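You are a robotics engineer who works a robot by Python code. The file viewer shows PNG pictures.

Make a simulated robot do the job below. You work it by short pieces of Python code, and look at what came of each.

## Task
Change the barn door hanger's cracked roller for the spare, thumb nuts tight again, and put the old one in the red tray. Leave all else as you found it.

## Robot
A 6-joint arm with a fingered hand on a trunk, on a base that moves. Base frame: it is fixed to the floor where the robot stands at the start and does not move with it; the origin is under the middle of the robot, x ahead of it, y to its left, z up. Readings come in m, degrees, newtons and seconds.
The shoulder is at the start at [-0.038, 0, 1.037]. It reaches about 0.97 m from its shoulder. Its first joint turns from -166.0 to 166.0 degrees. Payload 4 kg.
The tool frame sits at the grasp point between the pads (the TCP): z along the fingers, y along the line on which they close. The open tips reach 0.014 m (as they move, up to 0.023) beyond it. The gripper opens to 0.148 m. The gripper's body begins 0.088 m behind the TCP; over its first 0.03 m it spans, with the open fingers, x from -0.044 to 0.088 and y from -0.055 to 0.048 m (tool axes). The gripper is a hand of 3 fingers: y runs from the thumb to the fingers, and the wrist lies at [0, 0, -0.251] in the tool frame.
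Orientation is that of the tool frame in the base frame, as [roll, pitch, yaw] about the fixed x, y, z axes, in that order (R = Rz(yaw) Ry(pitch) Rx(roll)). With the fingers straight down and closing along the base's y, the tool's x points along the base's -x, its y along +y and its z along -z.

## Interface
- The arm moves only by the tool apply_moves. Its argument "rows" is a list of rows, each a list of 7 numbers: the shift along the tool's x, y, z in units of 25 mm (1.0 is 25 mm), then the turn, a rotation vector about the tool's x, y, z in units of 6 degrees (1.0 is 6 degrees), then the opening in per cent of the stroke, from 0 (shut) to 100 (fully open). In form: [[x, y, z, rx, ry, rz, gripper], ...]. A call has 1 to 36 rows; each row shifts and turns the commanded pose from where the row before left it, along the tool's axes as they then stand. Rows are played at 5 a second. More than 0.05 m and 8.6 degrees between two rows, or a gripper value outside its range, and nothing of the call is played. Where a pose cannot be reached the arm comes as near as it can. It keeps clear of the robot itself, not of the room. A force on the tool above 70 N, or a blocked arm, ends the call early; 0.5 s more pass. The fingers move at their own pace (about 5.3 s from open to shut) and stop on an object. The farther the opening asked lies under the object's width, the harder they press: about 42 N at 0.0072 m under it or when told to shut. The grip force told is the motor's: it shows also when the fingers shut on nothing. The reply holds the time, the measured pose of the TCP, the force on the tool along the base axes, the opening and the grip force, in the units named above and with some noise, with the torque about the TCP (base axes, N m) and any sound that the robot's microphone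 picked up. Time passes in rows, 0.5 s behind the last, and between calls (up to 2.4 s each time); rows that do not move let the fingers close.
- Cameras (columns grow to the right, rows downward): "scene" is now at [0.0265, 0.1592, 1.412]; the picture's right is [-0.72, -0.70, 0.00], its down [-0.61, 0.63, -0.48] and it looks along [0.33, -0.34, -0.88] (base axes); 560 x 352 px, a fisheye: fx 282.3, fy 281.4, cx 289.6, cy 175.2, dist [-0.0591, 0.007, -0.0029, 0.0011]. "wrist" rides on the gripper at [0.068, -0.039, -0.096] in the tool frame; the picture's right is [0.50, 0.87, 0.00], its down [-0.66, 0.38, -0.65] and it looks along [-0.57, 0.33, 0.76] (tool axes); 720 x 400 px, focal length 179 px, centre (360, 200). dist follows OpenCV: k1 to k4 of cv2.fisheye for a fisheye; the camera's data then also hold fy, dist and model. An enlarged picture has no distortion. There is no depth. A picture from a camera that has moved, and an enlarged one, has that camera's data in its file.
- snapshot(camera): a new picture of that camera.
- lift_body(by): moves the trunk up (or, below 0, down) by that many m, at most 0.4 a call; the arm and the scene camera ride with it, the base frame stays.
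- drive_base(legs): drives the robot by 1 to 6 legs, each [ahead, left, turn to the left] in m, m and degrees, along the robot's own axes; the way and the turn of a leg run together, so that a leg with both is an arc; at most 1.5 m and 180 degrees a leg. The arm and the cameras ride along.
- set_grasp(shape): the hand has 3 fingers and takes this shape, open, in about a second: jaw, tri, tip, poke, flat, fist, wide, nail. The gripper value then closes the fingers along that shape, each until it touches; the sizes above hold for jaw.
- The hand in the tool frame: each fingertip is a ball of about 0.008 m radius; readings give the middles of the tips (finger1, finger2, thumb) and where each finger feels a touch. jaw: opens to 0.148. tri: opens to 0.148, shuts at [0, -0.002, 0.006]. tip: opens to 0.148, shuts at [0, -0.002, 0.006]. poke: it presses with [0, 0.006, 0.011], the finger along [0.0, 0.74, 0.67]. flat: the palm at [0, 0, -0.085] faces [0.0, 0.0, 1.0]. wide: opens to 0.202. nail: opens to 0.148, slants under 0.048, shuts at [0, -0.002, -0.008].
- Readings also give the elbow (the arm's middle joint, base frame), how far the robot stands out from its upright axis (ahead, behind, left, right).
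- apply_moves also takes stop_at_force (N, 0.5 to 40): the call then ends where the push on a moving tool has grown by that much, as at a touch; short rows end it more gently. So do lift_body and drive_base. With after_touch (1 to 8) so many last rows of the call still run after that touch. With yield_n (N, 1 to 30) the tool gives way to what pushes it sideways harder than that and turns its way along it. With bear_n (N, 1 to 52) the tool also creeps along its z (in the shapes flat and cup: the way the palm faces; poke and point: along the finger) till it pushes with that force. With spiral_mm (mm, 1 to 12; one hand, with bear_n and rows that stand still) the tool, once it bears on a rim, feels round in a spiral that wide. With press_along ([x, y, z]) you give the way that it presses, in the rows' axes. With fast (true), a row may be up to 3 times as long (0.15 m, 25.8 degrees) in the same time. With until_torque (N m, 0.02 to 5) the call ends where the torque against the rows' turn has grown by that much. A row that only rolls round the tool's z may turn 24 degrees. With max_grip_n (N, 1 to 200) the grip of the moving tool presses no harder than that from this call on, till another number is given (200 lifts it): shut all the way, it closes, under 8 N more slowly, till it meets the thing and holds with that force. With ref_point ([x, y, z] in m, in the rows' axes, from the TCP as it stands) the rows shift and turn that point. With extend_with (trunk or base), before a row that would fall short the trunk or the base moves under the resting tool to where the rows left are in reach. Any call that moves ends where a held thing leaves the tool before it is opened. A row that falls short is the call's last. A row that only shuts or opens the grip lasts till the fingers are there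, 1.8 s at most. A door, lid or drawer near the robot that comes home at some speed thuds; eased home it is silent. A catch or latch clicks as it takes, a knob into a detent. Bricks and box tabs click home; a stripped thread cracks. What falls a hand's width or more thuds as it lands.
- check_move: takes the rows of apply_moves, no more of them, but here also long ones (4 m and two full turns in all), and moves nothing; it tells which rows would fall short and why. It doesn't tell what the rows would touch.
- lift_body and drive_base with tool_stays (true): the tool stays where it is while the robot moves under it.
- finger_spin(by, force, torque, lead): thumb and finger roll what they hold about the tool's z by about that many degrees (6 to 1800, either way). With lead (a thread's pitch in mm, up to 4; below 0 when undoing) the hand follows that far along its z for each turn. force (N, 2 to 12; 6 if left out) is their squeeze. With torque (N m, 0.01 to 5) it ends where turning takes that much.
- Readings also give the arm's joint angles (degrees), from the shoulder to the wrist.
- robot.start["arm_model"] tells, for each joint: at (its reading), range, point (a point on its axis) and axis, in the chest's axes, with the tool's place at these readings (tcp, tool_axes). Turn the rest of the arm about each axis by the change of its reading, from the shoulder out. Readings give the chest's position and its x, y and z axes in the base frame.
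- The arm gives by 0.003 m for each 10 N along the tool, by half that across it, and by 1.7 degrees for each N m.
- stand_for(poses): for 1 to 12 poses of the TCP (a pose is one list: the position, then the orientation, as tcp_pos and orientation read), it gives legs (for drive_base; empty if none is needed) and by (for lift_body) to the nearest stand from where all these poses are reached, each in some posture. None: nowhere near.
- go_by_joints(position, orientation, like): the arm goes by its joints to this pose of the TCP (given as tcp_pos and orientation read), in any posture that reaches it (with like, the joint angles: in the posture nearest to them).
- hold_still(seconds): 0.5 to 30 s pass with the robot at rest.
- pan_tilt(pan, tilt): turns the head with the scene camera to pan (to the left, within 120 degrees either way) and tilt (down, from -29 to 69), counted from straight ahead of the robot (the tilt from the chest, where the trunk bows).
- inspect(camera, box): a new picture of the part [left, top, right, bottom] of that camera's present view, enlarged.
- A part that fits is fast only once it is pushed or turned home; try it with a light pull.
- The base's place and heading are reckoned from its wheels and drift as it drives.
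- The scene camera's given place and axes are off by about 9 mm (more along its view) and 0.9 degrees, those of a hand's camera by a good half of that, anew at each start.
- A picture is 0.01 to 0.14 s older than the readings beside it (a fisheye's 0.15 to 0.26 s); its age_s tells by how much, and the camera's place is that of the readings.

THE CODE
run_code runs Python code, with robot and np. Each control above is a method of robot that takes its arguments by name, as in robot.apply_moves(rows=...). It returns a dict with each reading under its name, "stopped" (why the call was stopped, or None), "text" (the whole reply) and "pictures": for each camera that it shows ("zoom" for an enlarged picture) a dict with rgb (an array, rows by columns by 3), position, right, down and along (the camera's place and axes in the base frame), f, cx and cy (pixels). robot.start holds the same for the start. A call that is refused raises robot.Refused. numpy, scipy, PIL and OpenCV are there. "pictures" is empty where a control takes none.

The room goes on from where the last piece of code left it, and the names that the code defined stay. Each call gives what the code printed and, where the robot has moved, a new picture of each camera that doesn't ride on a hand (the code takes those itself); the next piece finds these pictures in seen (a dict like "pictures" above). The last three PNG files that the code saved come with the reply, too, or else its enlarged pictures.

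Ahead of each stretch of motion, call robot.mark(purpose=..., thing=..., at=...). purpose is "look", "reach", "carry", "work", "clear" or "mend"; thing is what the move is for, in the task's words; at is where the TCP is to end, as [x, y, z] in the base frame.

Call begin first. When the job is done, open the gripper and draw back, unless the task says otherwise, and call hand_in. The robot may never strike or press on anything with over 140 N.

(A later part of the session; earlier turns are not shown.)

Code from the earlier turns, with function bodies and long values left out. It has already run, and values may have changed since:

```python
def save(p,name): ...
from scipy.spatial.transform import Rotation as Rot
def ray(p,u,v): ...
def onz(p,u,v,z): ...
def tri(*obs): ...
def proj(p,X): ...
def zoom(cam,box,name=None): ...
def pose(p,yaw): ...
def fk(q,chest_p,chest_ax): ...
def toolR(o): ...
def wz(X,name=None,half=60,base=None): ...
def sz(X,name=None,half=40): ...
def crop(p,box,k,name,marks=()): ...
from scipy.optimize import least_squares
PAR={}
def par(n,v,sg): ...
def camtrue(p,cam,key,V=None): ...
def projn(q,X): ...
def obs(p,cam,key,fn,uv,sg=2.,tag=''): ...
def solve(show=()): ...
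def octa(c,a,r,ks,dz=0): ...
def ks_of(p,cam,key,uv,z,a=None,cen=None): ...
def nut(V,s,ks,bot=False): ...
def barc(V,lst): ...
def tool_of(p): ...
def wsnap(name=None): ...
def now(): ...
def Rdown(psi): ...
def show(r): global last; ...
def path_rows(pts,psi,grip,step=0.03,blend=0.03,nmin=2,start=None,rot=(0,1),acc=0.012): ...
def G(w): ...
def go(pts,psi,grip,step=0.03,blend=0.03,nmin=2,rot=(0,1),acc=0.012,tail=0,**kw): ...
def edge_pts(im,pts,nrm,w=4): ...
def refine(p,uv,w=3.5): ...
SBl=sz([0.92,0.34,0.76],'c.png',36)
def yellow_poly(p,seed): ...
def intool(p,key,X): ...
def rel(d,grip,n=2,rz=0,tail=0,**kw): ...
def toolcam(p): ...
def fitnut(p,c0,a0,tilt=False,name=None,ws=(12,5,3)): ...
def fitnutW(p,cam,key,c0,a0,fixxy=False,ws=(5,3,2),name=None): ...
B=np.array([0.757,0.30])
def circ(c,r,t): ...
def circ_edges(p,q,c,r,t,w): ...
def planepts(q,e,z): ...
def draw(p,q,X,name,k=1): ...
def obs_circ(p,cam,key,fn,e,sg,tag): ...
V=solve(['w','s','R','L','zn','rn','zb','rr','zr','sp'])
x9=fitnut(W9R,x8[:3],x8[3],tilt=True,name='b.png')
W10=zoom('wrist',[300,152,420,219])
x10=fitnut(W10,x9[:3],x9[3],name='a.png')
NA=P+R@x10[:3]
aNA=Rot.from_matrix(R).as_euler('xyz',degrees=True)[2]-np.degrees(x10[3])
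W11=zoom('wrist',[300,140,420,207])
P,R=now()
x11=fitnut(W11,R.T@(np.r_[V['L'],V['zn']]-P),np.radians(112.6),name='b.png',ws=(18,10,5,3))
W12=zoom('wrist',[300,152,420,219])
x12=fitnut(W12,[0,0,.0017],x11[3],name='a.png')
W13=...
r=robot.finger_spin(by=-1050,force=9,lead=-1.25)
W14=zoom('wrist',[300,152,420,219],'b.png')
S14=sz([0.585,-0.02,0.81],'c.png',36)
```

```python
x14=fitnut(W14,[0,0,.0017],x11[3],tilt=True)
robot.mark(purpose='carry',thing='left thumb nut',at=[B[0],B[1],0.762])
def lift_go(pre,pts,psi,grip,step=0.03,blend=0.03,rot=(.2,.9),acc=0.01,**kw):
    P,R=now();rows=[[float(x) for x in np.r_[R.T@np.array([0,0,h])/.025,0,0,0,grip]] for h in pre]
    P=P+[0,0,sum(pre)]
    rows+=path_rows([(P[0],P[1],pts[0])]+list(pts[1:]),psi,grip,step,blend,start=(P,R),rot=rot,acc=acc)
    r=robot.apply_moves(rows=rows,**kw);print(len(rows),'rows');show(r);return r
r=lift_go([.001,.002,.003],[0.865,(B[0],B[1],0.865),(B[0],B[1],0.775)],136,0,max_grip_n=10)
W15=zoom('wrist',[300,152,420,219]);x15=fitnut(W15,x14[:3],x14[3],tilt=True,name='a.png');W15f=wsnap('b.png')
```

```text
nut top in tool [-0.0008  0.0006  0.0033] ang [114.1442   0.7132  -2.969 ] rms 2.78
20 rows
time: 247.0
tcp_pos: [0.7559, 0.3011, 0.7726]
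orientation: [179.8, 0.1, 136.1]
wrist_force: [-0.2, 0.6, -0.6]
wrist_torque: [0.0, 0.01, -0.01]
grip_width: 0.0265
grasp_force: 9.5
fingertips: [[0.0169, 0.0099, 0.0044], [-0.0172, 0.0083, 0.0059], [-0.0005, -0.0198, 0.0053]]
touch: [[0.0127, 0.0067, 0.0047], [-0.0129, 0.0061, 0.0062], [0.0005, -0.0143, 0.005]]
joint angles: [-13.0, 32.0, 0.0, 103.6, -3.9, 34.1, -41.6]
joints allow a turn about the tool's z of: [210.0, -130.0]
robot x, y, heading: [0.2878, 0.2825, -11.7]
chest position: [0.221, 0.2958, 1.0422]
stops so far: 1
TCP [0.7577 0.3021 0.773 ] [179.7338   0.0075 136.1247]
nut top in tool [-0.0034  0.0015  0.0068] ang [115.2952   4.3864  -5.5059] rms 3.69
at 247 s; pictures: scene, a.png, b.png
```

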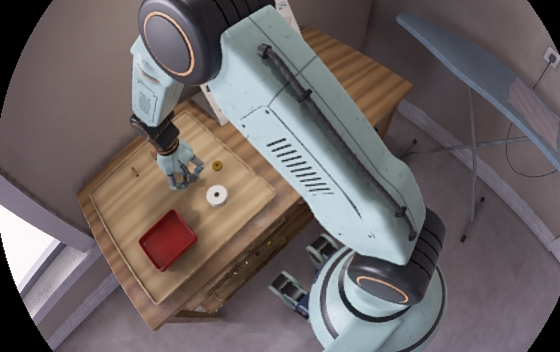

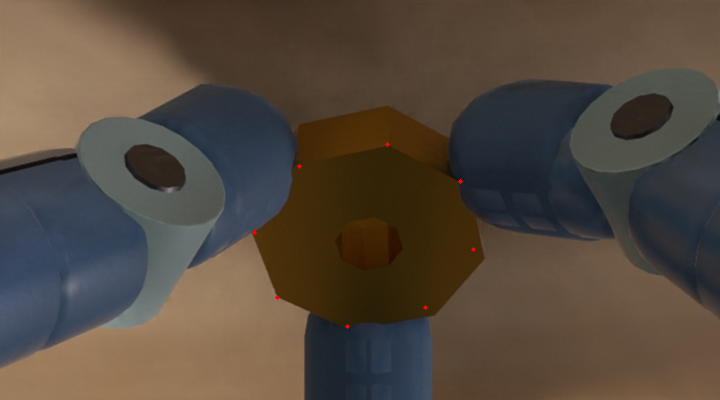

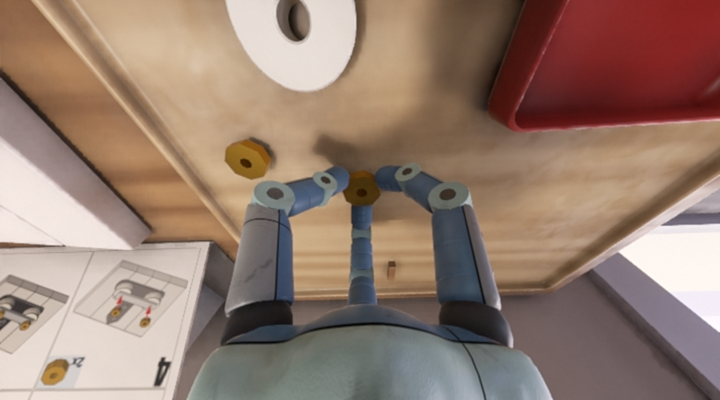

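```python
W15b=zoom('wrist',[340,235,460,302],'c.png');W15a=zoom('wrist',[190,125,310,192],'b.png')
r=rel([0,0,0.016],0,n=10,stop_at_force=2.0)
if r['stopped']:
    robot.mark(purpose='clear',thing='left thumb nut',at=[B[0],B[1],0.762])
    r=rel([0,0,-0.0004],G(.044),n=1)
    W16=zoom('wrist',[300,152,420,219]);x16=fitnut(W16,[0,0,.001],np.radians(114),name='a.png')
    P,R=now();NB=P+R@x16[:3];aNB=Rot.from_matrix(R).as_euler('xyz',degrees=True)[2]-np.degrees(x16[3]);print('nut B',NB,aNB)
```

```text
time: 249.8
tcp_pos: [0.7574, 0.3, 0.7603]
orientation: [179.8, 0.1, 136.1]
wrist_force: [0.6, 0.0, 1.1]
wrist_torque: [-0.01, -0.01, 0.02]
grip_width: 0.0265
grasp_force: 9.8
fingertips: [[0.0169, 0.0099, 0.0044], [-0.0172, 0.0083, 0.0059], [-0.0005, -0.0198, 0.0053]]
touch: [[0.0129, 0.0056, 0.0051], [-0.0132, 0.0056, 0.0059], [-0.0005, -0.0145, 0.0049]]
joint angles: [-12.7, 33.5, 0.0, 103.6, -4.0, 32.6, -41.8]
joints allow a turn about the tool's z of: [210.0, -130.0]
robot x, y, heading: [0.2878, 0.2825, -11.7]
chest position: [0.2209, 0.2959, 1.0422]
stops so far: 1
stopped in row 10: the force on the tool changed by as much as was asked; the commanded pose now lies on the row's line, as far along as the tool got
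TCP [0.7562 0.3003 0.7597] [179.77    -0.0212 136.1495]
time: 251.1
tcp_pos: [0.7574, 0.3, 0.7605]
orientation: [179.8, 0.1, 136.1]
wrist_force: [1.1, 0.8, -1.1]
wrist_torque: [0.03, 0.03, 0.02]
grip_width: 0.0432
grasp_force: 0.1
fingertips: [[0.0257, 0.0156, 0.0053], [-0.0261, 0.0153, 0.0061], [-0.0002, -0.0302, 0.0067]]
joint angles: [-12.7, 33.4, 0.0, 103.6, -4.0, 32.6, -41.8]
joints allow a turn about the tool's z of: [210.0, -130.0]
robot x, y, heading: [0.2878, 0.2825, -11.7]
chest position: [0.221, 0.2959, 1.0422]
stops so far: 1
TCP [0.7562 0.3003 0.7599] [179.7646  -0.0179 136.154 ]
nut top in tool [ 0.0005 -0.0003  0.0006] ang [113.6395   0.      -0.    ] rms 0.24
nut B [0.7556 0.3005 0.7593] 22.514533207452644
at 251 s; pictures: scene, c.png, b.png, a.png
```

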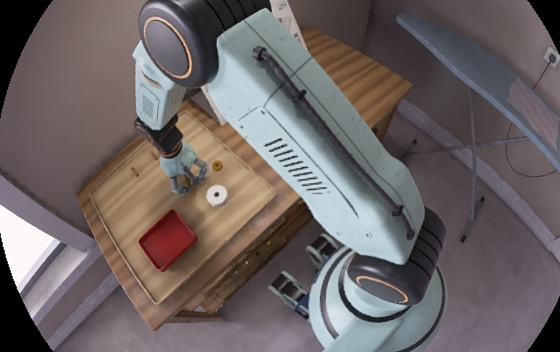

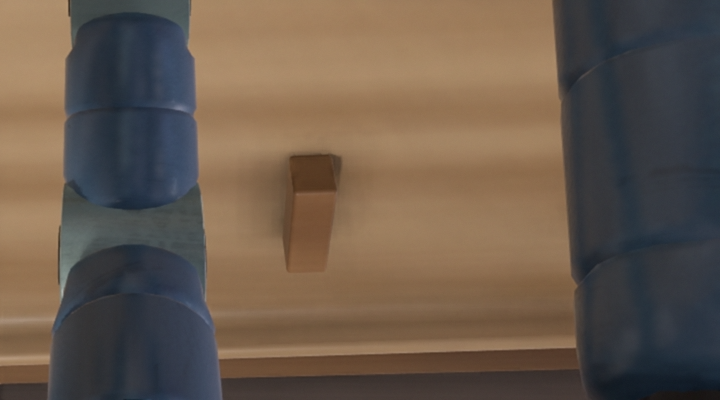

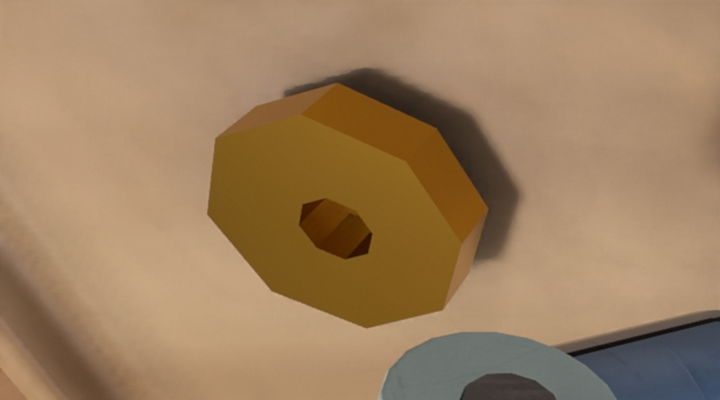

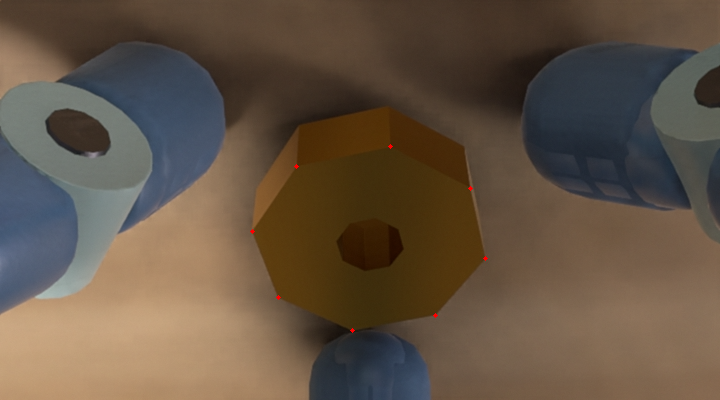

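```python
qa=camtrue(W15b,'w',None);qb=camtrue(SBl,'s','s1')
for a,b in [((296,192),(392,241)),((337,192),(374,252)),((287,272),(351,198)),((325,272),(334,208)),((289,156),(399,252))]: print(tri((qa,*a),(qb,*b)))
u=(V['L']-V['R']);SPC=np.linalg.norm(u);u/=SPC;PSI=np.degrees(np.arctan2(u[1],u[0]));M=(V['L']+V['R'])/2;print(SPC,PSI,M,V['bar'])
TB=np.r_[M,0]+Rdown(PSI)[:,1]*0.0075
robot.mark(purpose='reach',thing='tie bar',at=[TB[0],TB[1],0.808])
P,R=now()
r=go([(P[0],P[1],0.865),(TB[0],TB[1],0.865),(TB[0],TB[1],0.832)],PSI,G(.048),rot=(.1,.85))
W17f=wsnap('a.png');b=camtrue(W17f,'w',None)
W17L=wz(np.r_[V['L'],V['zb']],'b.png',half=80,base=b);W17R=wz(np.r_[V['R'],V['zb']],'c.png',base=b)
```

```text
(array([0.9004, 0.3052, 0.7579]), [0.0009367042028298229, 0.0009367042028297989])
(array([0.9035, 0.3143, 0.7574]), [0.000607451386332493, 0.0006074513863324358])
(array([0.9371, 0.2982, 0.7585]), [0.0007028009386287544, 0.0007028009386288343])
(array([0.9398, 0.3072, 0.7585]), [0.0006983034301608904, 0.0006983034301610116])
(array([0.9002, 0.3054, 0.7491]), [0.00024096455183503907, 0.00024096455183505221])
0.10949602518096548 68.57876515484725 [ 0.5878 -0.0177] [0.0166 0.0116 0.0063]
19 rows
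time: 255.2
tcp_pos: [0.5958, -0.0219, 0.837]
orientation: [-179.8, 0.3, 68.5]
wrist_force: [-0.5, -0.8, 0.0]
wrist_torque: [0.02, 0.02, 0.04]
grip_width: 0.0472
grasp_force: 0.1
fingertips: [[0.0283, 0.0158, 0.0066], [-0.0283, 0.0162, 0.006], [0.0003, -0.0311, 0.0061]]
joint angles: [31.4, 22.0, 0.0, 111.7, 8.5, 37.8, -27.9]
joints allow a turn about the tool's z of: [200.0, -140.0]
robot x, y, heading: [0.2878, 0.2825, -11.7]
chest position: [0.2209, 0.2959, 1.0422]
stops so far: 1
TCP [ 0.5954 -0.0212  0.8353] [-179.8218    0.1958   68.5975]
at 255 s; pictures: scene, a.png, b.png, c.png
```

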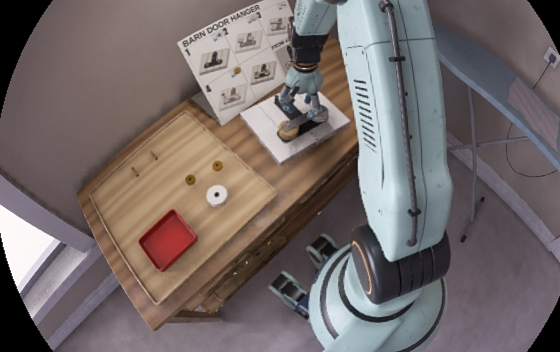

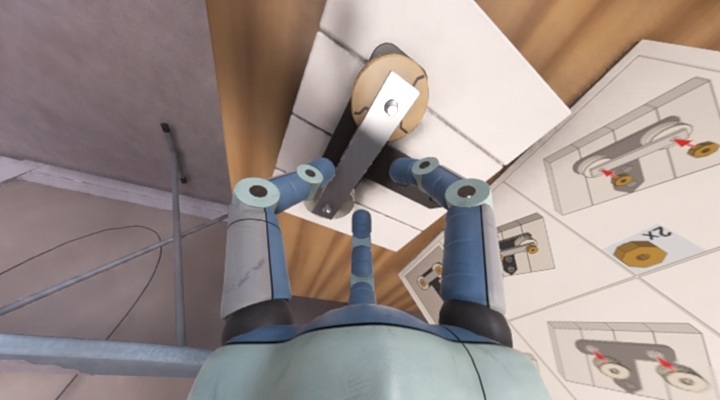

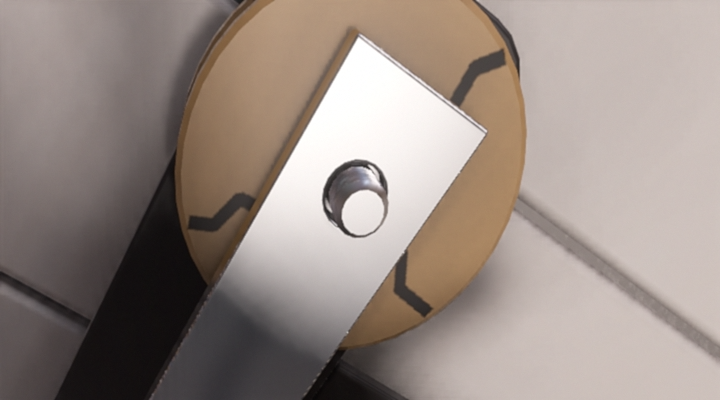

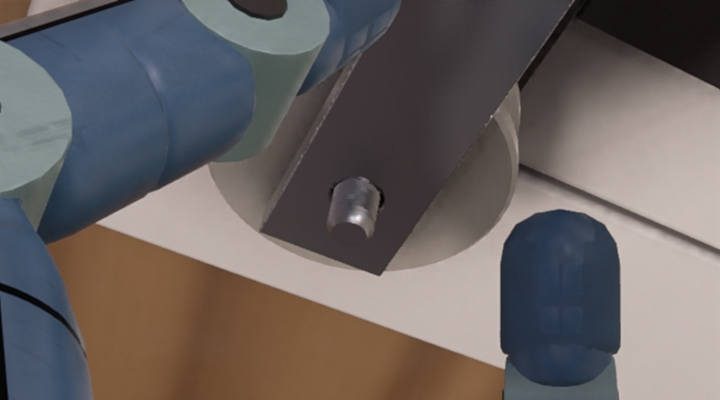

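```python
HL=SPC/2+V['bar'][0];HW=V['bar'][1]
def barmod(x,pts): return np.array(pts)@Rot.from_rotvec(x[3:6]).as_matrix().T+x[:3]
BC={'Ln':(HL,-HW,0),'Lf':(HL,HW,0),'Rn':(-HL,-HW,0),'Rf':(-HL,HW,0),'Lh':(SPC/2,0,0),'Rh':(-SPC/2,0,0)}
def fitbar(ob,x0,tiltw=20):
    def f(x): return np.concatenate([(projn(toolcam(p),barmod(x,[BC[k]]))[0]-uv) for p,k,uv in ob]+[x[3:5]*tiltw])
    rr=least_squares(f,np.array(x0,float),x_scale=[.001]*3+[.02]*3);print('bar',rr.x[:3],np.degrees(rr.x[3:]),rr.fun.round(1));return rr.x
xb=fitbar([(W17L,'Ln',(359,35)),(W17L,'Lf',(487,132)),(W17L,'Lh',(355,195)),(W17R,'Rn',(264,232)),(W17R,'Rf',(380,275)),(W17R,'Rh',(356,197))],[0,-.007,.03,0,0,0],200)
for h in(.008,.009,.010): print(h,onz(toolcam(W17L),363,213,xb[2]-h),onz(toolcam(W17R),348,233,xb[2]-h))
print(barmod(xb,[BC['Lh'],BC['Rh']]))
r=rel(xb[:3]-np.array([0,-0.0075,0.0028]),G(.047),n=6,rz=np.degrees(xb[5]),stop_at_force=4)
W18L=zoom('wrist',[330,70,490,159],'a.png');W18R=zoom('wrist',[262,200,382,267],'b.png');S18=sz([0.585,-0.02,0.81],'c.png',36)
print(projn(toolcam(W18L),barmod(np.array([0,-.0075,.0028,0,0,0]),[BC['Ln'],BC['Lf']])),projn(toolcam(W18R),barmod(np.array([0,-.0075,.0028,0,0,0]),[BC['Rn'],BC['Rf']])))
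```

```text
bar [ 0.0007 -0.0088  0.031 ] [-0.0019  0.0798 -0.1118] [ 0.  -0.3 -0.4 -0.1  0.   0.6 -2.5 -0.4  0.5  0.5  2.3 -0.2 -0.   0.3]
0.008 [ 0.0552 -0.0086  0.023 ] [-0.0551 -0.009   0.023 ]
0.009 [ 0.0553 -0.0089  0.022 ] [-0.0541 -0.0092  0.022 ]
0.01 [ 0.0555 -0.0091  0.021 ] [-0.0531 -0.0095  0.021 ]
[[ 0.0555 -0.0089  0.0309]
 [-0.054  -0.0087  0.031 ]]
time: 256.9
tcp_pos: [0.5942, -0.0187, 0.8061]
orientation: [-179.7, 0.3, 68.5]
wrist_force: [1.1, -0.1, 0.9]
wrist_torque: [0.01, 0.01, 0.0]
grip_width: 0.0472
grasp_force: 0.0
fingertips: [[0.0274, 0.016, 0.006], [-0.0283, 0.0162, 0.006], [0.0003, -0.0311, 0.0061]]
touch: [[0.0325, 0.012, 0.0091], -, -]
joint angles: [30.9, 25.1, 0.0, 112.8, 9.3, 33.6, -28.3]
joints allow a turn about the tool's z of: [200.0, -140.0]
robot x, y, heading: [0.2878, 0.2825, -11.7]
chest position: [0.2209, 0.2958, 1.0422]
stops so far: 1
TCP [ 0.594  -0.0188  0.8052] [-179.736     0.1723   68.5117]
[[319.0504  49.1636]
 [469.4506 163.2458]] [[267.3649 207.2871]
 [401.1588 250.7223]]
at 257 s; pictures: scene, a.png, b.png, c.png
```

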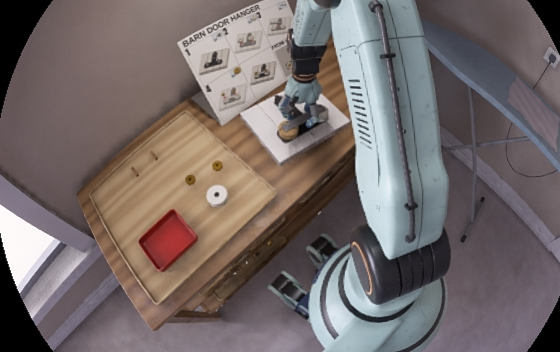

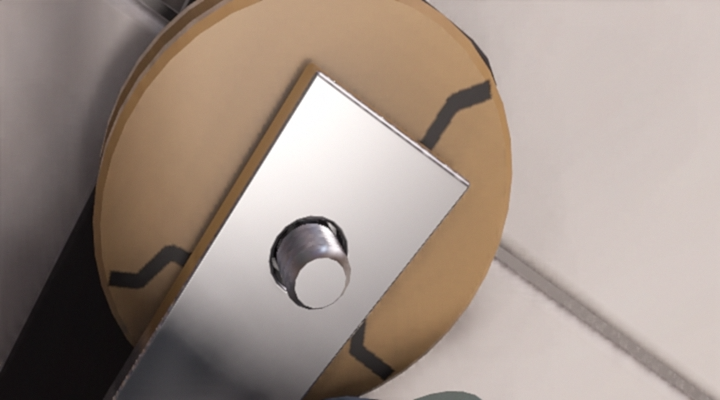

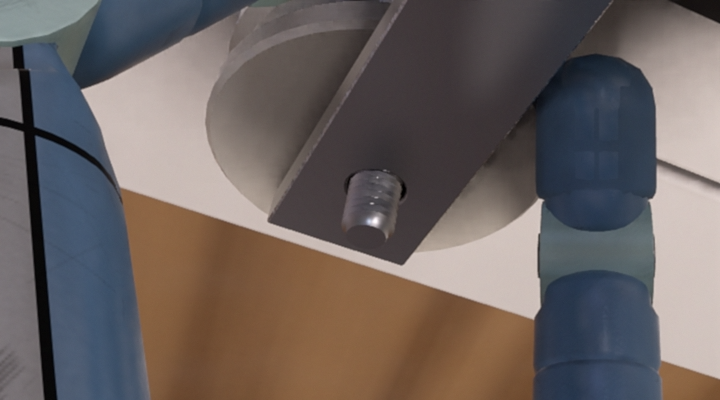

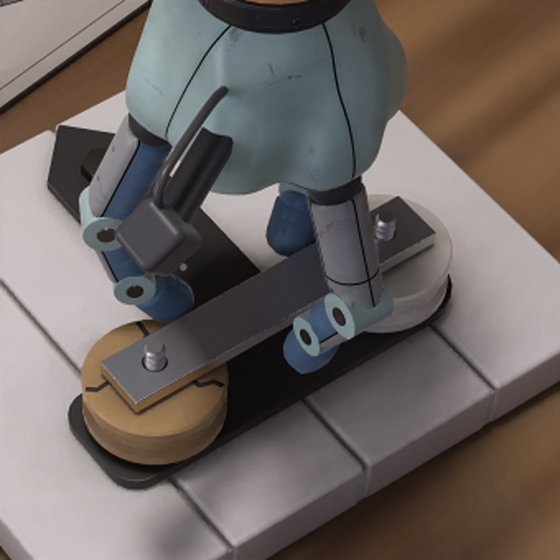

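```python
xb=fitbar([(W18L,'Ln',(319,72)),(W18L,'Lf',(469,184)),(W18L,'Lh',(309,255)),(W18R,'Rn',(270,222)),(W18R,'Rf',(403,265)),(W18R,'Rh',(376,188))],[0,-.007,.003,0,0,0],200)
d=xb[:3]-np.array([0,-0.0068,0.0026]);print(d)
rows=[[float(x) for x in np.r_[d/.025,0,0,np.degrees(xb[5])/6,G(.047)]]]+[[0]*6+[0]]*3
r=robot.apply_moves(rows=rows,max_grip_n=16);show(r)
W19L=zoom('wrist',[330,70,490,159],'a.png');W19R=zoom('wrist',[262,200,382,267],'b.png');W19M=zoom('wrist',[280,145,440,234],'c.png')
```

```text
bar [-0.0017 -0.0064  0.0015] [-0.0415 -0.0065 -0.0687] [-0.1  0.   0.1 -0.2 -0.1  0.2 -0.7  0.1 -0.2 -0.2  1.  -0.  -0.1 -0. ]
[-0.0017  0.0004 -0.0011]
time: 258.7
tcp_pos: [0.5939, -0.019, 0.8068]
orientation: [-179.8, 0.3, 68.5]
wrist_force: [1.0, -0.2, -0.4]
mean force: [0.34, -0.65, -0.03]
wrist_torque: [-0.01, 0.0, -0.01]
grip_width: 0.0266
grasp_force: 15.8
fingertips: [[0.0066, 0.01, 0.0005], [-0.007, 0.0103, 0.0025], [-0.0003, -0.0244, 0.0063]]
touch: [[0.0056, 0.0046, 0.0023], [-0.0059, 0.005, 0.0026], [-0.0001, -0.0191, 0.006]]
joint angles: [31.2, 25.0, 0.0, 112.7, 9.3, 33.8, -28.6]
joints allow a turn about the tool's z of: [200.0, -140.0]
robot x, y, heading: [0.2878, 0.2825, -11.7]
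chest position: [0.2211, 0.2958, 1.0422]
stops so far: 1
TCP [ 0.5935 -0.0204  0.8082] [-179.8188    0.1998   68.5542]
at 259 s; pictures: scene, a.png, b.png, c.png
```

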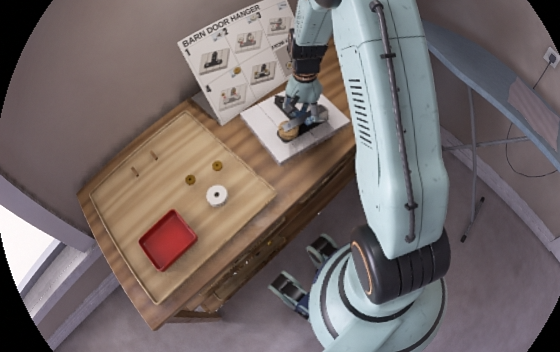

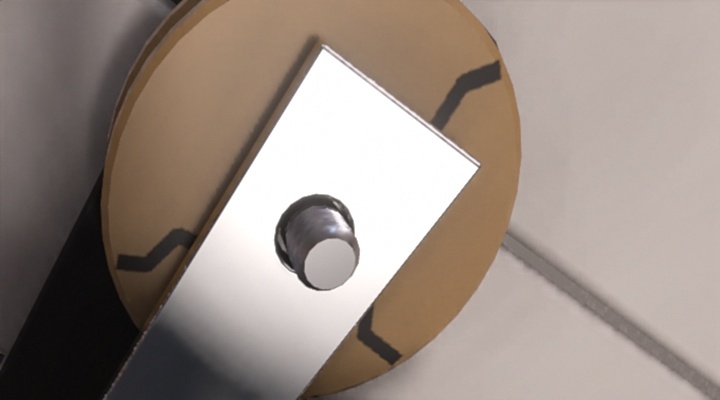

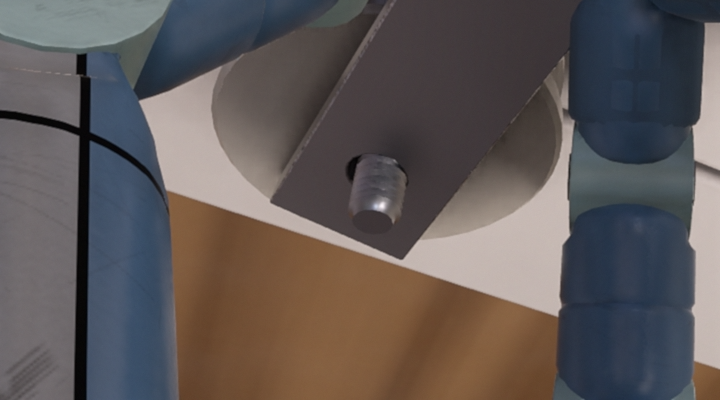

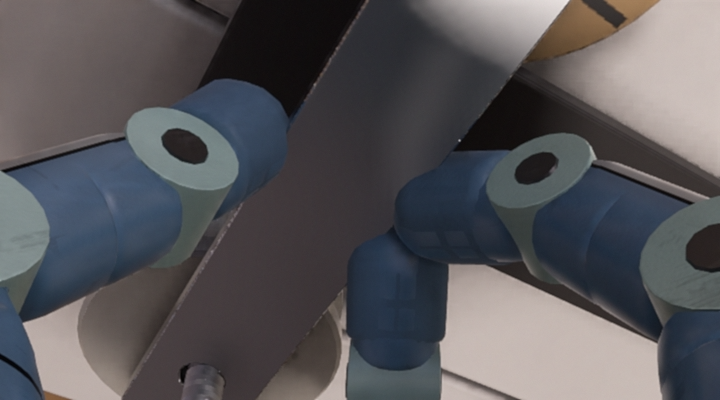

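```python
xb=fitbar([(W19L,'Ln',(324,45)),(W19L,'Lf',(480,165)),(W19L,'Lh',(315,234)),(W19R,'Rn',(273,202)),(W19R,'Rf',(403,260)),(W19R,'Rh',(376,174))],[0,-.007,.003,0,0,0],5)
robot.mark(purpose='mend',thing='tie bar',at=[0.5935,-0.0204,0.8065])
rows=[[0]*6+[G(.040)],[0,0,0.0015/.025,0,0,0,G(.040)],[0]*6+[G(.040)]]+[[0]*6+[0]]*3
r=robot.apply_moves(rows=rows,max_grip_n=7);show(r)
W20L=zoom('wrist',[330,70,490,159],'a.png');W20R=zoom('wrist',[262,200,382,267],'b.png');W20M=zoom('wrist',[280,145,440,234],'c.png')
```

```text
bar [ 0.0006 -0.0072  0.0022] [-7.3909 -0.0355  0.0297] [ 0.1  0.   0.1 -0.6 -0.4  0.6 -0.9 -0.3 -1.  -0.1  2.   0.3 -0.6 -0. ]
time: 261.5
tcp_pos: [0.5932, -0.0201, 0.8081]
orientation: [-179.7, 0.3, 68.6]
wrist_force: [1.2, -1.9, 0.3]
mean force: [0.77, -0.36, -0.02]
wrist_torque: [0.02, 0.0, 0.0]
grip_width: 0.0277
grasp_force: 6.7
fingertips: [[0.0139, 0.0108, 0.0038], [-0.0123, 0.0109, 0.0048], [-0.0003, -0.0244, 0.0063]]
touch: [[0.0137, 0.0048, 0.0051], [-0.0112, 0.0047, 0.0055], [-0.0002, -0.0188, 0.0057]]
joint angles: [31.1, 25.0, 0.0, 112.8, 9.3, 33.7, -28.6]
joints allow a turn about the tool's z of: [200.0, -140.0]
robot x, y, heading: [0.2878, 0.2825, -11.7]
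chest position: [0.2211, 0.2958, 1.0422]
stops so far: 1
TCP [ 0.595  -0.0201  0.8078] [-179.7998    0.2568   68.5323]
at 262 s; pictures: scene, a.png, b.png, c.png
```

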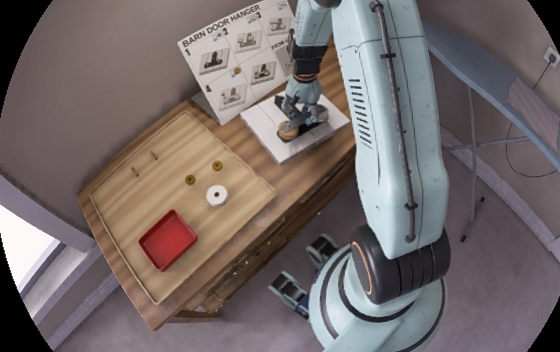

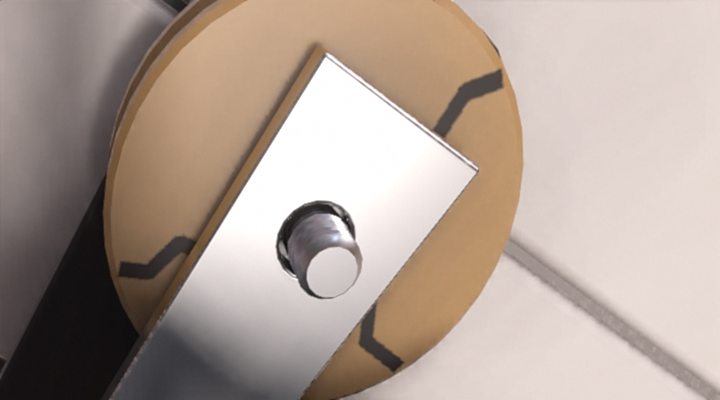

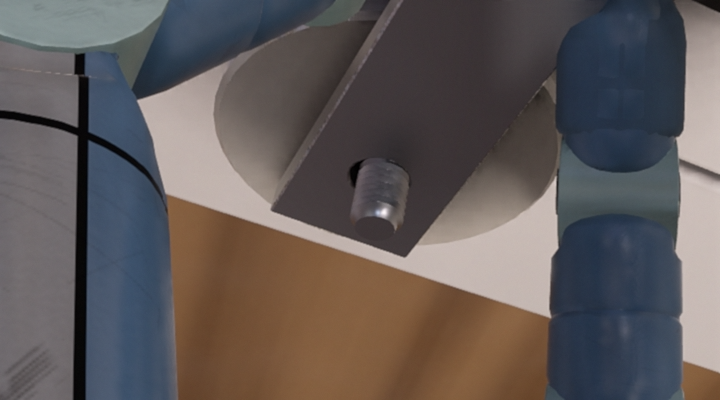

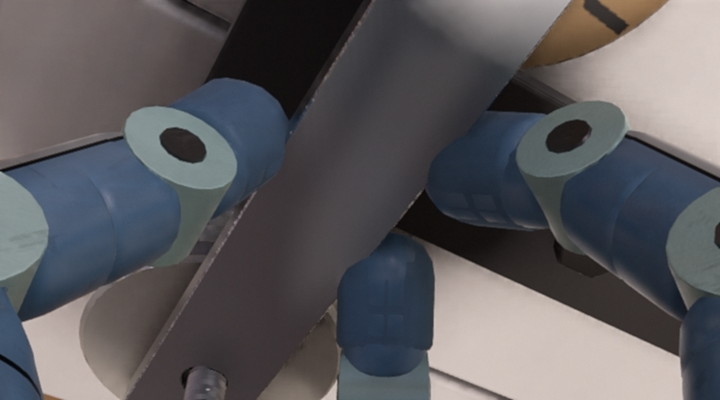

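```python
xb=fitbar([(W20L,'Ln',(327,54)),(W20L,'Lf',(478,169)),(W20L,'Lh',(316,240)),(W20R,'Rn',(274,211)),(W20R,'Rf',(405,256)),(W20R,'Rh',(379,178))],[0,-.007,.003,0,0,0],5)
xb20=xb.copy();Pbar,Rbar=now()
robot.mark(purpose='carry',thing='tie bar',at=[0.934,0.344,0.767])
rows=[[float(x) for x in np.r_[Rbar.T@np.array([0,0,h])/.025,0,0,0,0]] for h in [.001,.002,.002,.003,.003,.003,.003,.003]]
r=robot.apply_moves(rows=rows,stop_at_force=6);show(r)
W21L=zoom('wrist',[330,70,490,159],'a.png');W21R=zoom('wrist',[262,200,382,267],'b.png');S21=sz([0.585,-0.02,0.81],'c.png',36)
qb=camtrue(SBl,'s','s1');BL=np.array([onz(qb,*uv,.758) for uv in [(351,198),(334,208),(374,252),(392,241),(210,294),(192,305),(233,352),(252,340)]]);print(BL[:4].mean(0),BL[4:].mean(0))
```

```text
bar [ 0.0001 -0.0066  0.0021] [-1.1541 -0.0048  0.0252] [-0.  -0.1 -0.  -0.3 -0.1  0.6 -1.7 -0.2  0.6  0.5  1.3 -0.5 -0.1 -0. ]
time: 263.5
tcp_pos: [0.5927, -0.0201, 0.8235]
orientation: [-179.8, 0.3, 68.5]
wrist_force: [0.4, -0.2, -1.4]
wrist_torque: [0.0, -0.05, 0.0]
grip_width: 0.0278
grasp_force: 6.9
fingertips: [[0.0131, 0.0109, 0.0041], [-0.012, 0.0111, 0.0033], [-0.0009, -0.0254, 0.0058]]
touch: [[0.0135, 0.0054, 0.004], [-0.0114, 0.0051, 0.0053], [0.0006, -0.0197, 0.0066]]
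joint angles: [31.5, 23.0, 0.0, 112.5, 8.9, 35.9, -28.4]
joints allow a turn about the tool's z of: [200.0, -140.0]
robot x, y, heading: [0.2878, 0.2825, -11.7]
chest position: [0.221, 0.2959, 1.0422]
stops so far: 1
TCP [ 0.5929 -0.021   0.8238] [-179.8356    0.2099   68.5209]
[0.9205 0.3055 0.758 ] [0.9349 0.3833 0.758 ]
at 264 s; pictures: scene, a.png, b.png, c.png
```

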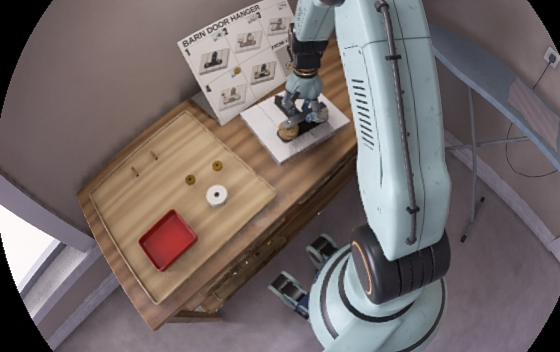

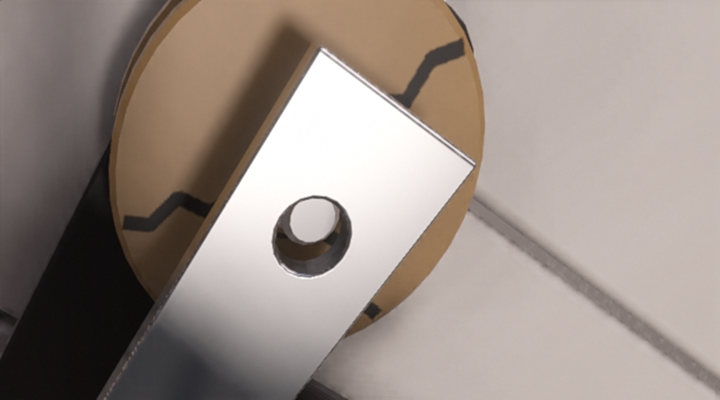

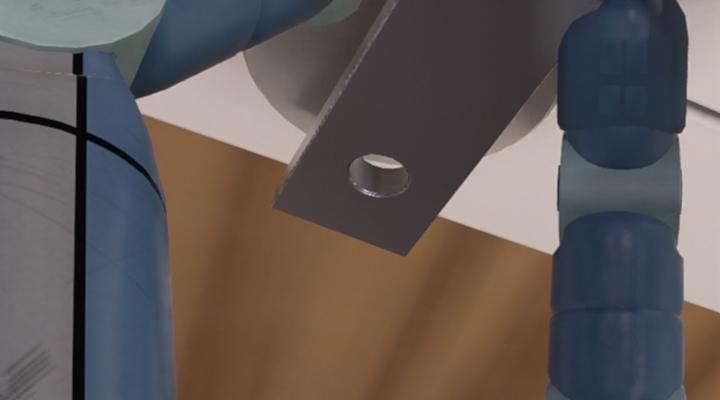

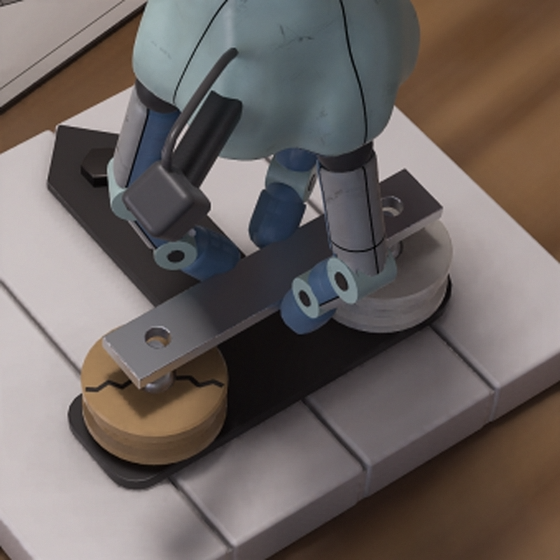

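```python
bc=(BL[:4].mean(0)+BL[4:].mean(0))/2;PB=bc+Rdown(79.5)[:,1]*0.007;print(PB)
P,R=now()
r=go([(P[0],P[1],0.85),(0.68,0.26,0.85),(PB[0],PB[1],0.815),(PB[0],PB[1],0.782)],79.5,0,step=0.028,blend=0.08,rot=(.2,.9),acc=0.006)
W22f=wsnap('a.png');W22L=zoom('wrist',[290,70,490,181],'b.png');S22=sz(bc,'c.png',36)
```

```text
[0.9346 0.3431 0.758 ]
26 rows
time: 269.1
tcp_pos: [0.9339, 0.3433, 0.784]
orientation: [179.8, 0.1, 79.7]
wrist_force: [-0.1, -0.3, -1.7]
wrist_torque: [0.02, 0.02, -0.02]
grip_width: 0.0278
grasp_force: 6.9
fingertips: [[0.0129, 0.0097, 0.0039], [-0.011, 0.0105, 0.004], [-0.0009, -0.0254, 0.0058]]
touch: [[0.0132, 0.0041, 0.0041], [-0.0107, 0.0048, 0.0055], [-0.0002, -0.0197, 0.0055]]
joint angles: [-16.4, 56.1, 0.0, 50.0, -3.5, 63.6, 16.5]
joints allow a turn about the tool's z of: [150.0, -180.0]
robot x, y, heading: [0.2878, 0.2825, -11.7]
chest position: [0.2211, 0.296, 1.0422]
stops so far: 1
TCP [0.9358 0.343  0.785 ] [179.741    0.1757  79.6897]
at 269 s; pictures: scene, a.png, b.png, c.png
```

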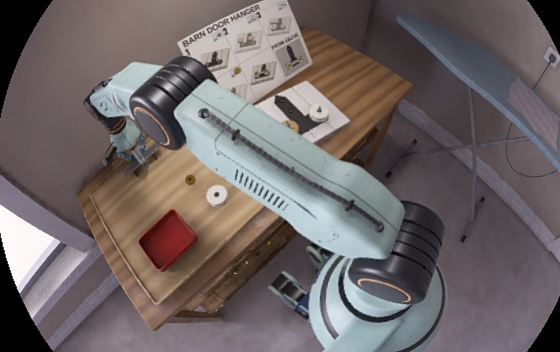

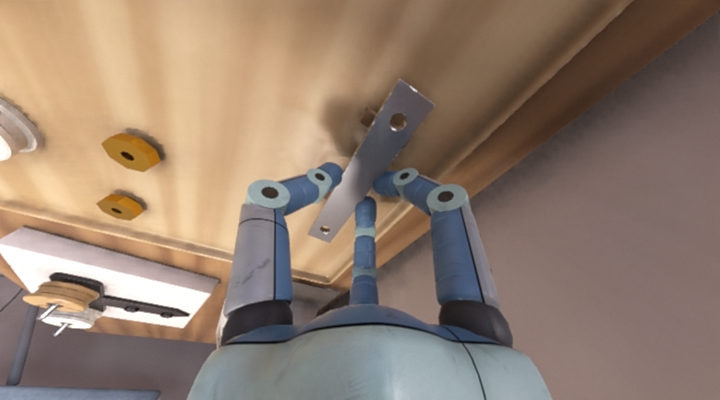

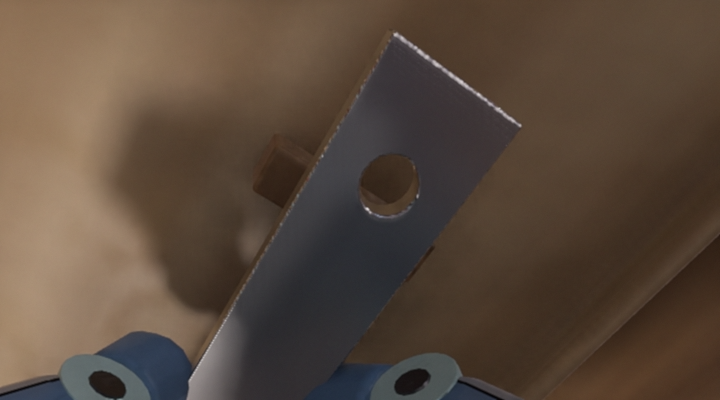

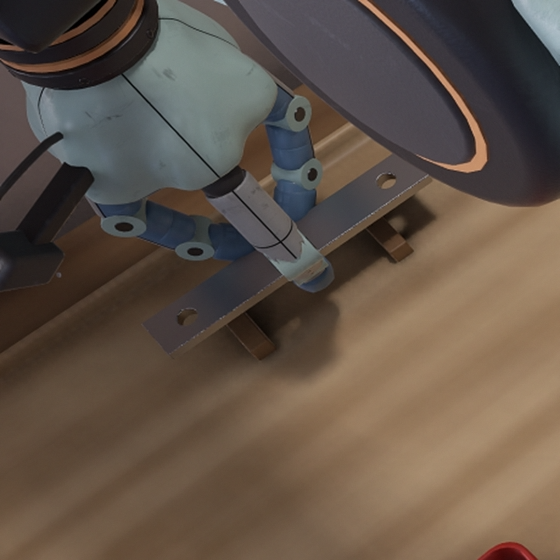

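```python
q=toolcam(W22L);print([onz(q,*uv,.027) for uv in [(276,150),(253,188),(433,247),(410,281)]])
r=rel([0,0,0.023],0,n=12,stop_at_force=2.5)
if r['stopped']:
    robot.mark(purpose='clear',thing='tie bar',at=[PB[0],PB[1],0.767])
    r=rel([0,0,0],G(.046),n=1)
    Pb2,Rb2=now()
W23L=zoom('wrist',[330,70,490,159],'a.png');W23R=zoom('wrist',[262,200,382,267],'b.png');S23=sz(bc,'c.png',36)
```

```text
[array([ 0.0454, -0.0225,  0.027 ]), array([ 0.0372, -0.0228,  0.027 ]), array([0.0458, 0.0156, 0.027 ]), array([0.0375, 0.0163, 0.027 ])]
time: 272.3
tcp_pos: [0.9347, 0.3443, 0.7641]
orientation: [179.8, 0.1, 79.7]
wrist_force: [-0.4, -0.2, -0.9]
wrist_torque: [0.01, 0.03, -0.01]
grip_width: 0.028
grasp_force: 6.7
fingertips: [[0.0129, 0.0097, 0.0039], [-0.0118, 0.0113, 0.0038], [-0.0009, -0.0254, 0.0058]]
touch: [[0.0133, 0.0041, 0.0031], [-0.0107, 0.0054, 0.0044], [0.0004, -0.0195, 0.0053]]
joint angles: [-16.3, 57.9, 0.0, 49.8, -3.5, 62.0, 16.5]
joints allow a turn about the tool's z of: [150.0, -180.0]
robot x, y, heading: [0.2878, 0.2825, -11.7]
chest position: [0.221, 0.2959, 1.0422]
stops so far: 1
stopped in row 12: the force on the tool changed by as much as was asked; the commanded pose now lies on the row's line, as far along as the tool got
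TCP [0.9344 0.3443 0.7623] [179.7401   0.1428  79.6701]
time: 273.5
tcp_pos: [0.9347, 0.3443, 0.7642]
orientation: [179.7, 0.1, 79.7]
wrist_force: [-0.9, 0.2, -0.7]
mean force: [0.04, 0.09, -0.15]
wrist_torque: [0.03, 0.0, 0.0]
grip_width: 0.0463
grasp_force: 0.2
fingertips: [[0.026, 0.0161, 0.0064], [-0.0263, 0.0162, 0.0051], [0.0001, -0.0323, 0.006]]
joint angles: [-16.3, 57.9, 0.0, 49.8, -3.5, 62.0, 16.5]
joints allow a turn about the tool's z of: [150.0, -180.0]
robot x, y, heading: [0.2878, 0.2825, -11.7]
chest position: [0.221, 0.2959, 1.0422]
stops so far: 1
TCP [0.9343 0.3443 0.7626] [179.7191   0.146   79.6676]
at 273 s; pictures: scene, a.png, b.png, c.png
```

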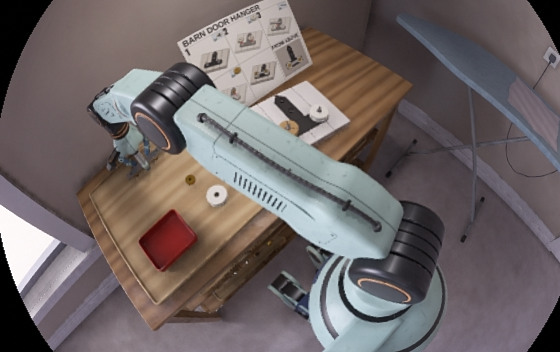

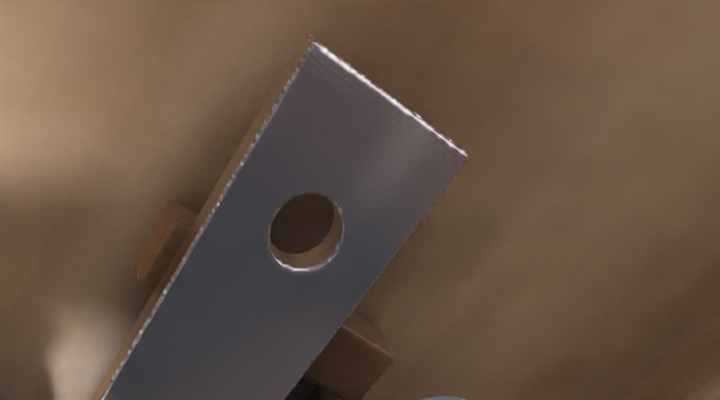

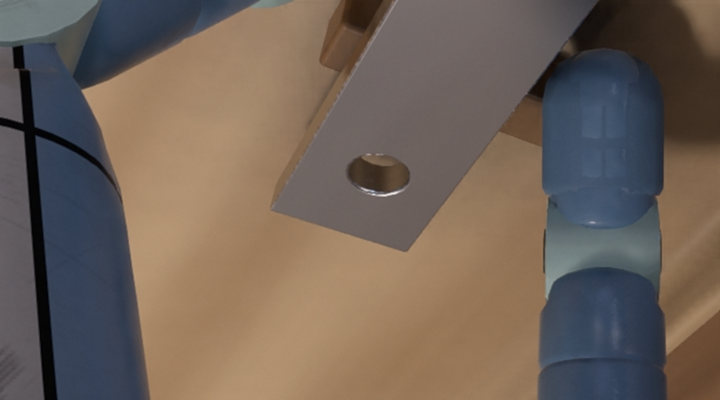

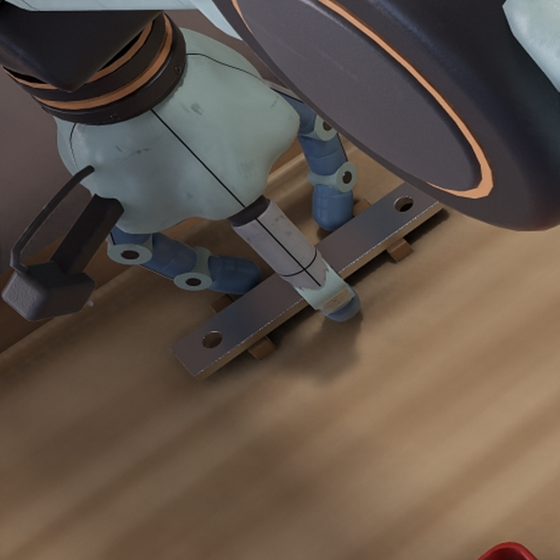

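```python
xb23=fitbar([(W23L,'Ln',(314,43)),(W23L,'Lf',(467,156)),(W23L,'Lh',(307,232)),(W23R,'Rn',(273,210)),(W23R,'Rf',(407,251)),(W23R,'Rh',(378,175))],[0,-.007,.003,0,0,0],5)
robot.mark(purpose='reach',thing='cracked roller',at=[V['L'][0],V['L'][1],0.7935])
P,R=now();Lx,Ly=V['L']
r=go([(P[0],P[1],0.82),(0.68,0.26,0.855),(Lx,Ly,0.86),(Lx,Ly,0.825)],80,lambda u:G(.046) if u<.2 else G(.074),step=0.04,blend=0.06)
W24=zoom('wrist',[270,115,450,215],'a.png')
def fitroller(p,c0,name=None,r=None,ws=(10,5,3),tr=None,tilt=False):
    q=toolcam(p);c=np.array(c0,float);r=r or PAR['rr'][0][0];t=np.radians(np.arange(0,360,4.)) if tr is None else np.radians(tr)
    for w in ws:
        e=circ_edges(p,q,c,r,t,w)
        rr=least_squares(lambda c:np.r_[(np.linalg.norm(planepts(q,e,c[2])[:,:2]-c[:2],axis=1)-r)/.0002,(c[2]-c0[2])/.0007],c,loss='cauchy',x_scale=.001);c=rr.x
    print('roller top in tool',c,'inliers',(abs(rr.fun)<2).mean().round(2))
    if name: draw(p,q,circ(c,r,t),name,2)
    return c
P,R=now();c24=fitroller(W24,R.T@(np.r_[V['L'],V['zr']]-P),'a.png');print(R.T@(np.r_[V['L'],V['zr']]-P))
```

```text
bar [ 0.0003 -0.0076  0.0023] [ 0.7065  0.1658 -0.74  ] [ 0.   0.2  0.6  0.  -0.8 -0.1 -0.9  0.3 -0.3  0.3  1.4 -0.7  0.1  0. ]
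18 rows
time: 277.5
tcp_pos: [0.6085, 0.0331, 0.826]
orientation: [-179.9, 0.0, 79.7]
wrist_force: [-0.6, 0.6, 0.4]
wrist_torque: [0.04, -0.02, -0.01]
grip_width: 0.0737
grasp_force: 0.0
fingertips: [[0.0376, 0.0229, 0.0061], [-0.0389, 0.0225, 0.0053], [0.0007, -0.0452, 0.007]]
joint angles: [25.0, 20.0, 0.0, 117.0, 7.9, 33.7, -32.5]
joints allow a turn about the tool's z of: [200.0, -140.0]
robot x, y, heading: [0.2878, 0.2825, -11.7]
chest position: [0.2209, 0.2959, 1.0422]
stops so far: 1
TCP [0.6082 0.0337 0.8257] [-179.9735    0.0299   79.7664]
roller top in tool [ 0.0007 -0.0008  0.028 ] inliers 0.82
[-0.0005 -0.0003  0.0284]
at 277 s; pictures: scene, a.png
```

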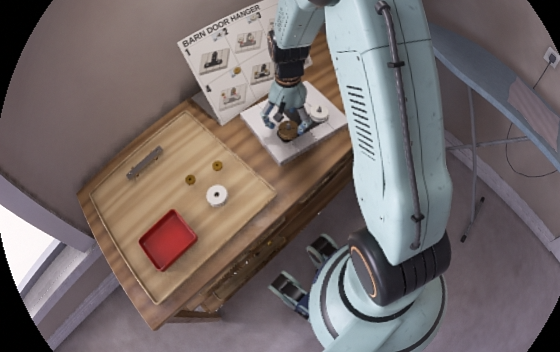

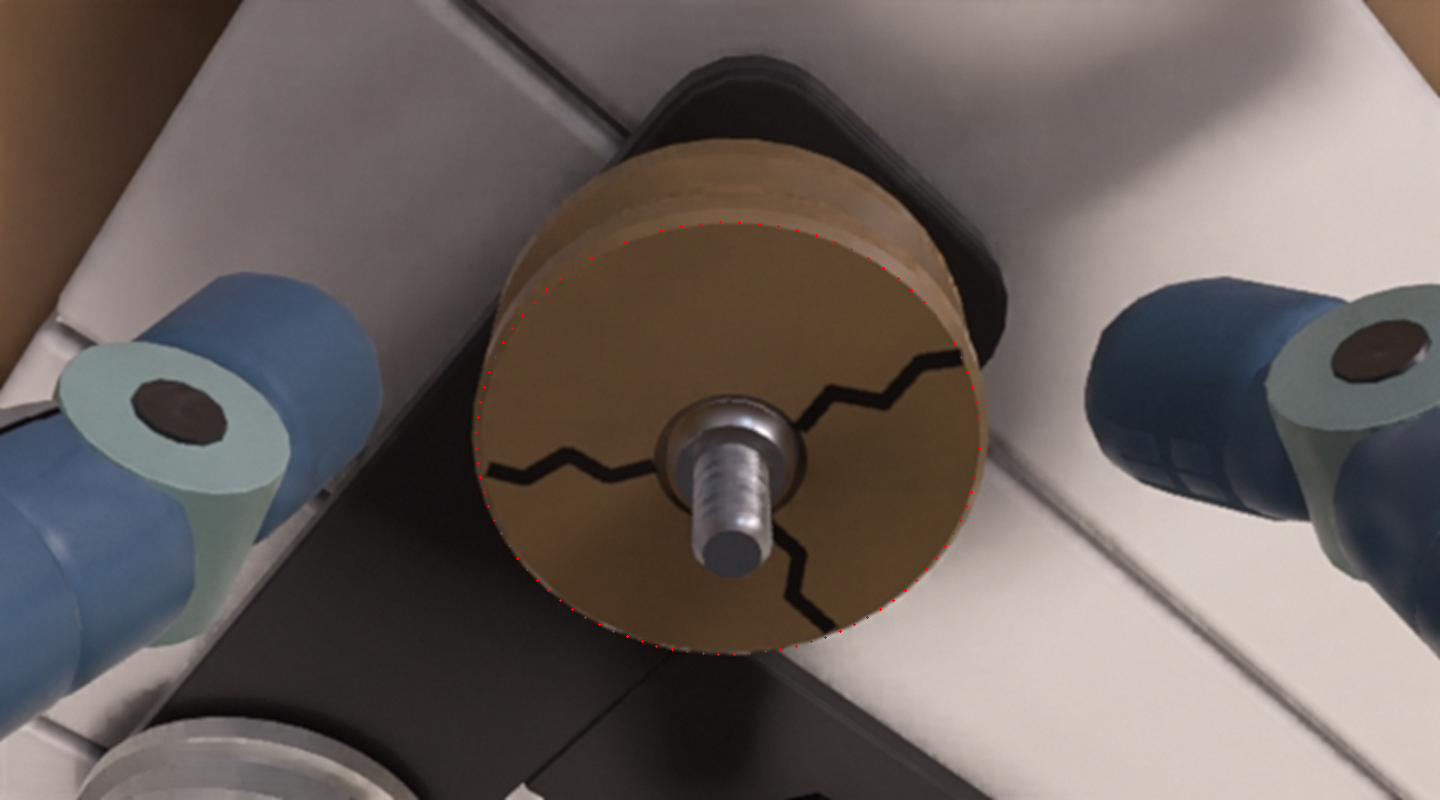

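```python
r=rel(c24-np.array([0,0,-0.0036]),G(.070),n=6,stop_at_force=5)
W25=zoom('wrist',[270,140,450,240]);c25=fitroller(W25,[0,0,-.0036],'a.png')
if np.linalg.norm(c25[:2])<.002 and not r['stopped']:
    r=rel([0,0,0],0,n=2,max_grip_n=10)
    W26=zoom('wrist',[270,140,450,240]);c26=fitroller(W26,c25,'a.png')
```

```text
time: 279.1
tcp_pos: [0.6054, 0.0336, 0.7938]
orientation: [-179.9, 0.0, 79.7]
wrist_force: [0.3, 0.2, 0.5]
wrist_torque: [-0.01, 0.01, -0.01]
grip_width: 0.0698
grasp_force: 0.1
fingertips: [[0.0372, 0.0215, 0.006], [-0.0374, 0.0213, 0.0054], [-0.0003, -0.0428, 0.0051]]
joint angles: [24.6, 23.8, 0.0, 117.8, 8.9, 29.2, -33.2]
joints allow a turn about the tool's z of: [200.0, -140.0]
robot x, y, heading: [0.2878, 0.2825, -11.7]
chest position: [0.221, 0.2959, 1.0422]
stops so far: 1
TCP [0.6071 0.0338 0.7932] [-179.824    -0.0182   79.7143]
roller top in tool [ 0.0018 -0.0002 -0.0057] inliers 0.96
time: 280.7
tcp_pos: [0.6053, 0.0335, 0.7938]
orientation: [-179.9, 0.0, 79.7]
wrist_force: [-1.3, -0.1, 0.1]
mean force: [-0.01, -0.01, -0.03]
wrist_torque: [-0.04, 0.0, 0.02]
grip_width: 0.0509
grasp_force: 9.8
fingertips: [[0.0287, 0.0154, 0.0048], [-0.0288, 0.0173, 0.0055], [-0.0001, -0.0324, 0.0062]]
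touch: [[0.0235, 0.0136, 0.0051], [-0.0254, 0.0137, 0.0045], [-0.0017, -0.0258, 0.0065]]
joint angles: [24.6, 23.8, 0.0, 117.8, 8.9, 29.2, -33.3]
joints allow a turn about the tool's z of: [200.0, -140.0]
robot x, y, heading: [0.2878, 0.2825, -11.7]
chest position: [0.221, 0.2959, 1.0422]
stops so far: 1
TCP [0.607  0.0336 0.7931] [-179.8589   -0.0115   79.6987]
roller top in tool [ 0.0016  0.0003 -0.0056] inliers 0.98
at 281 s; pictures: scene, a.png
```

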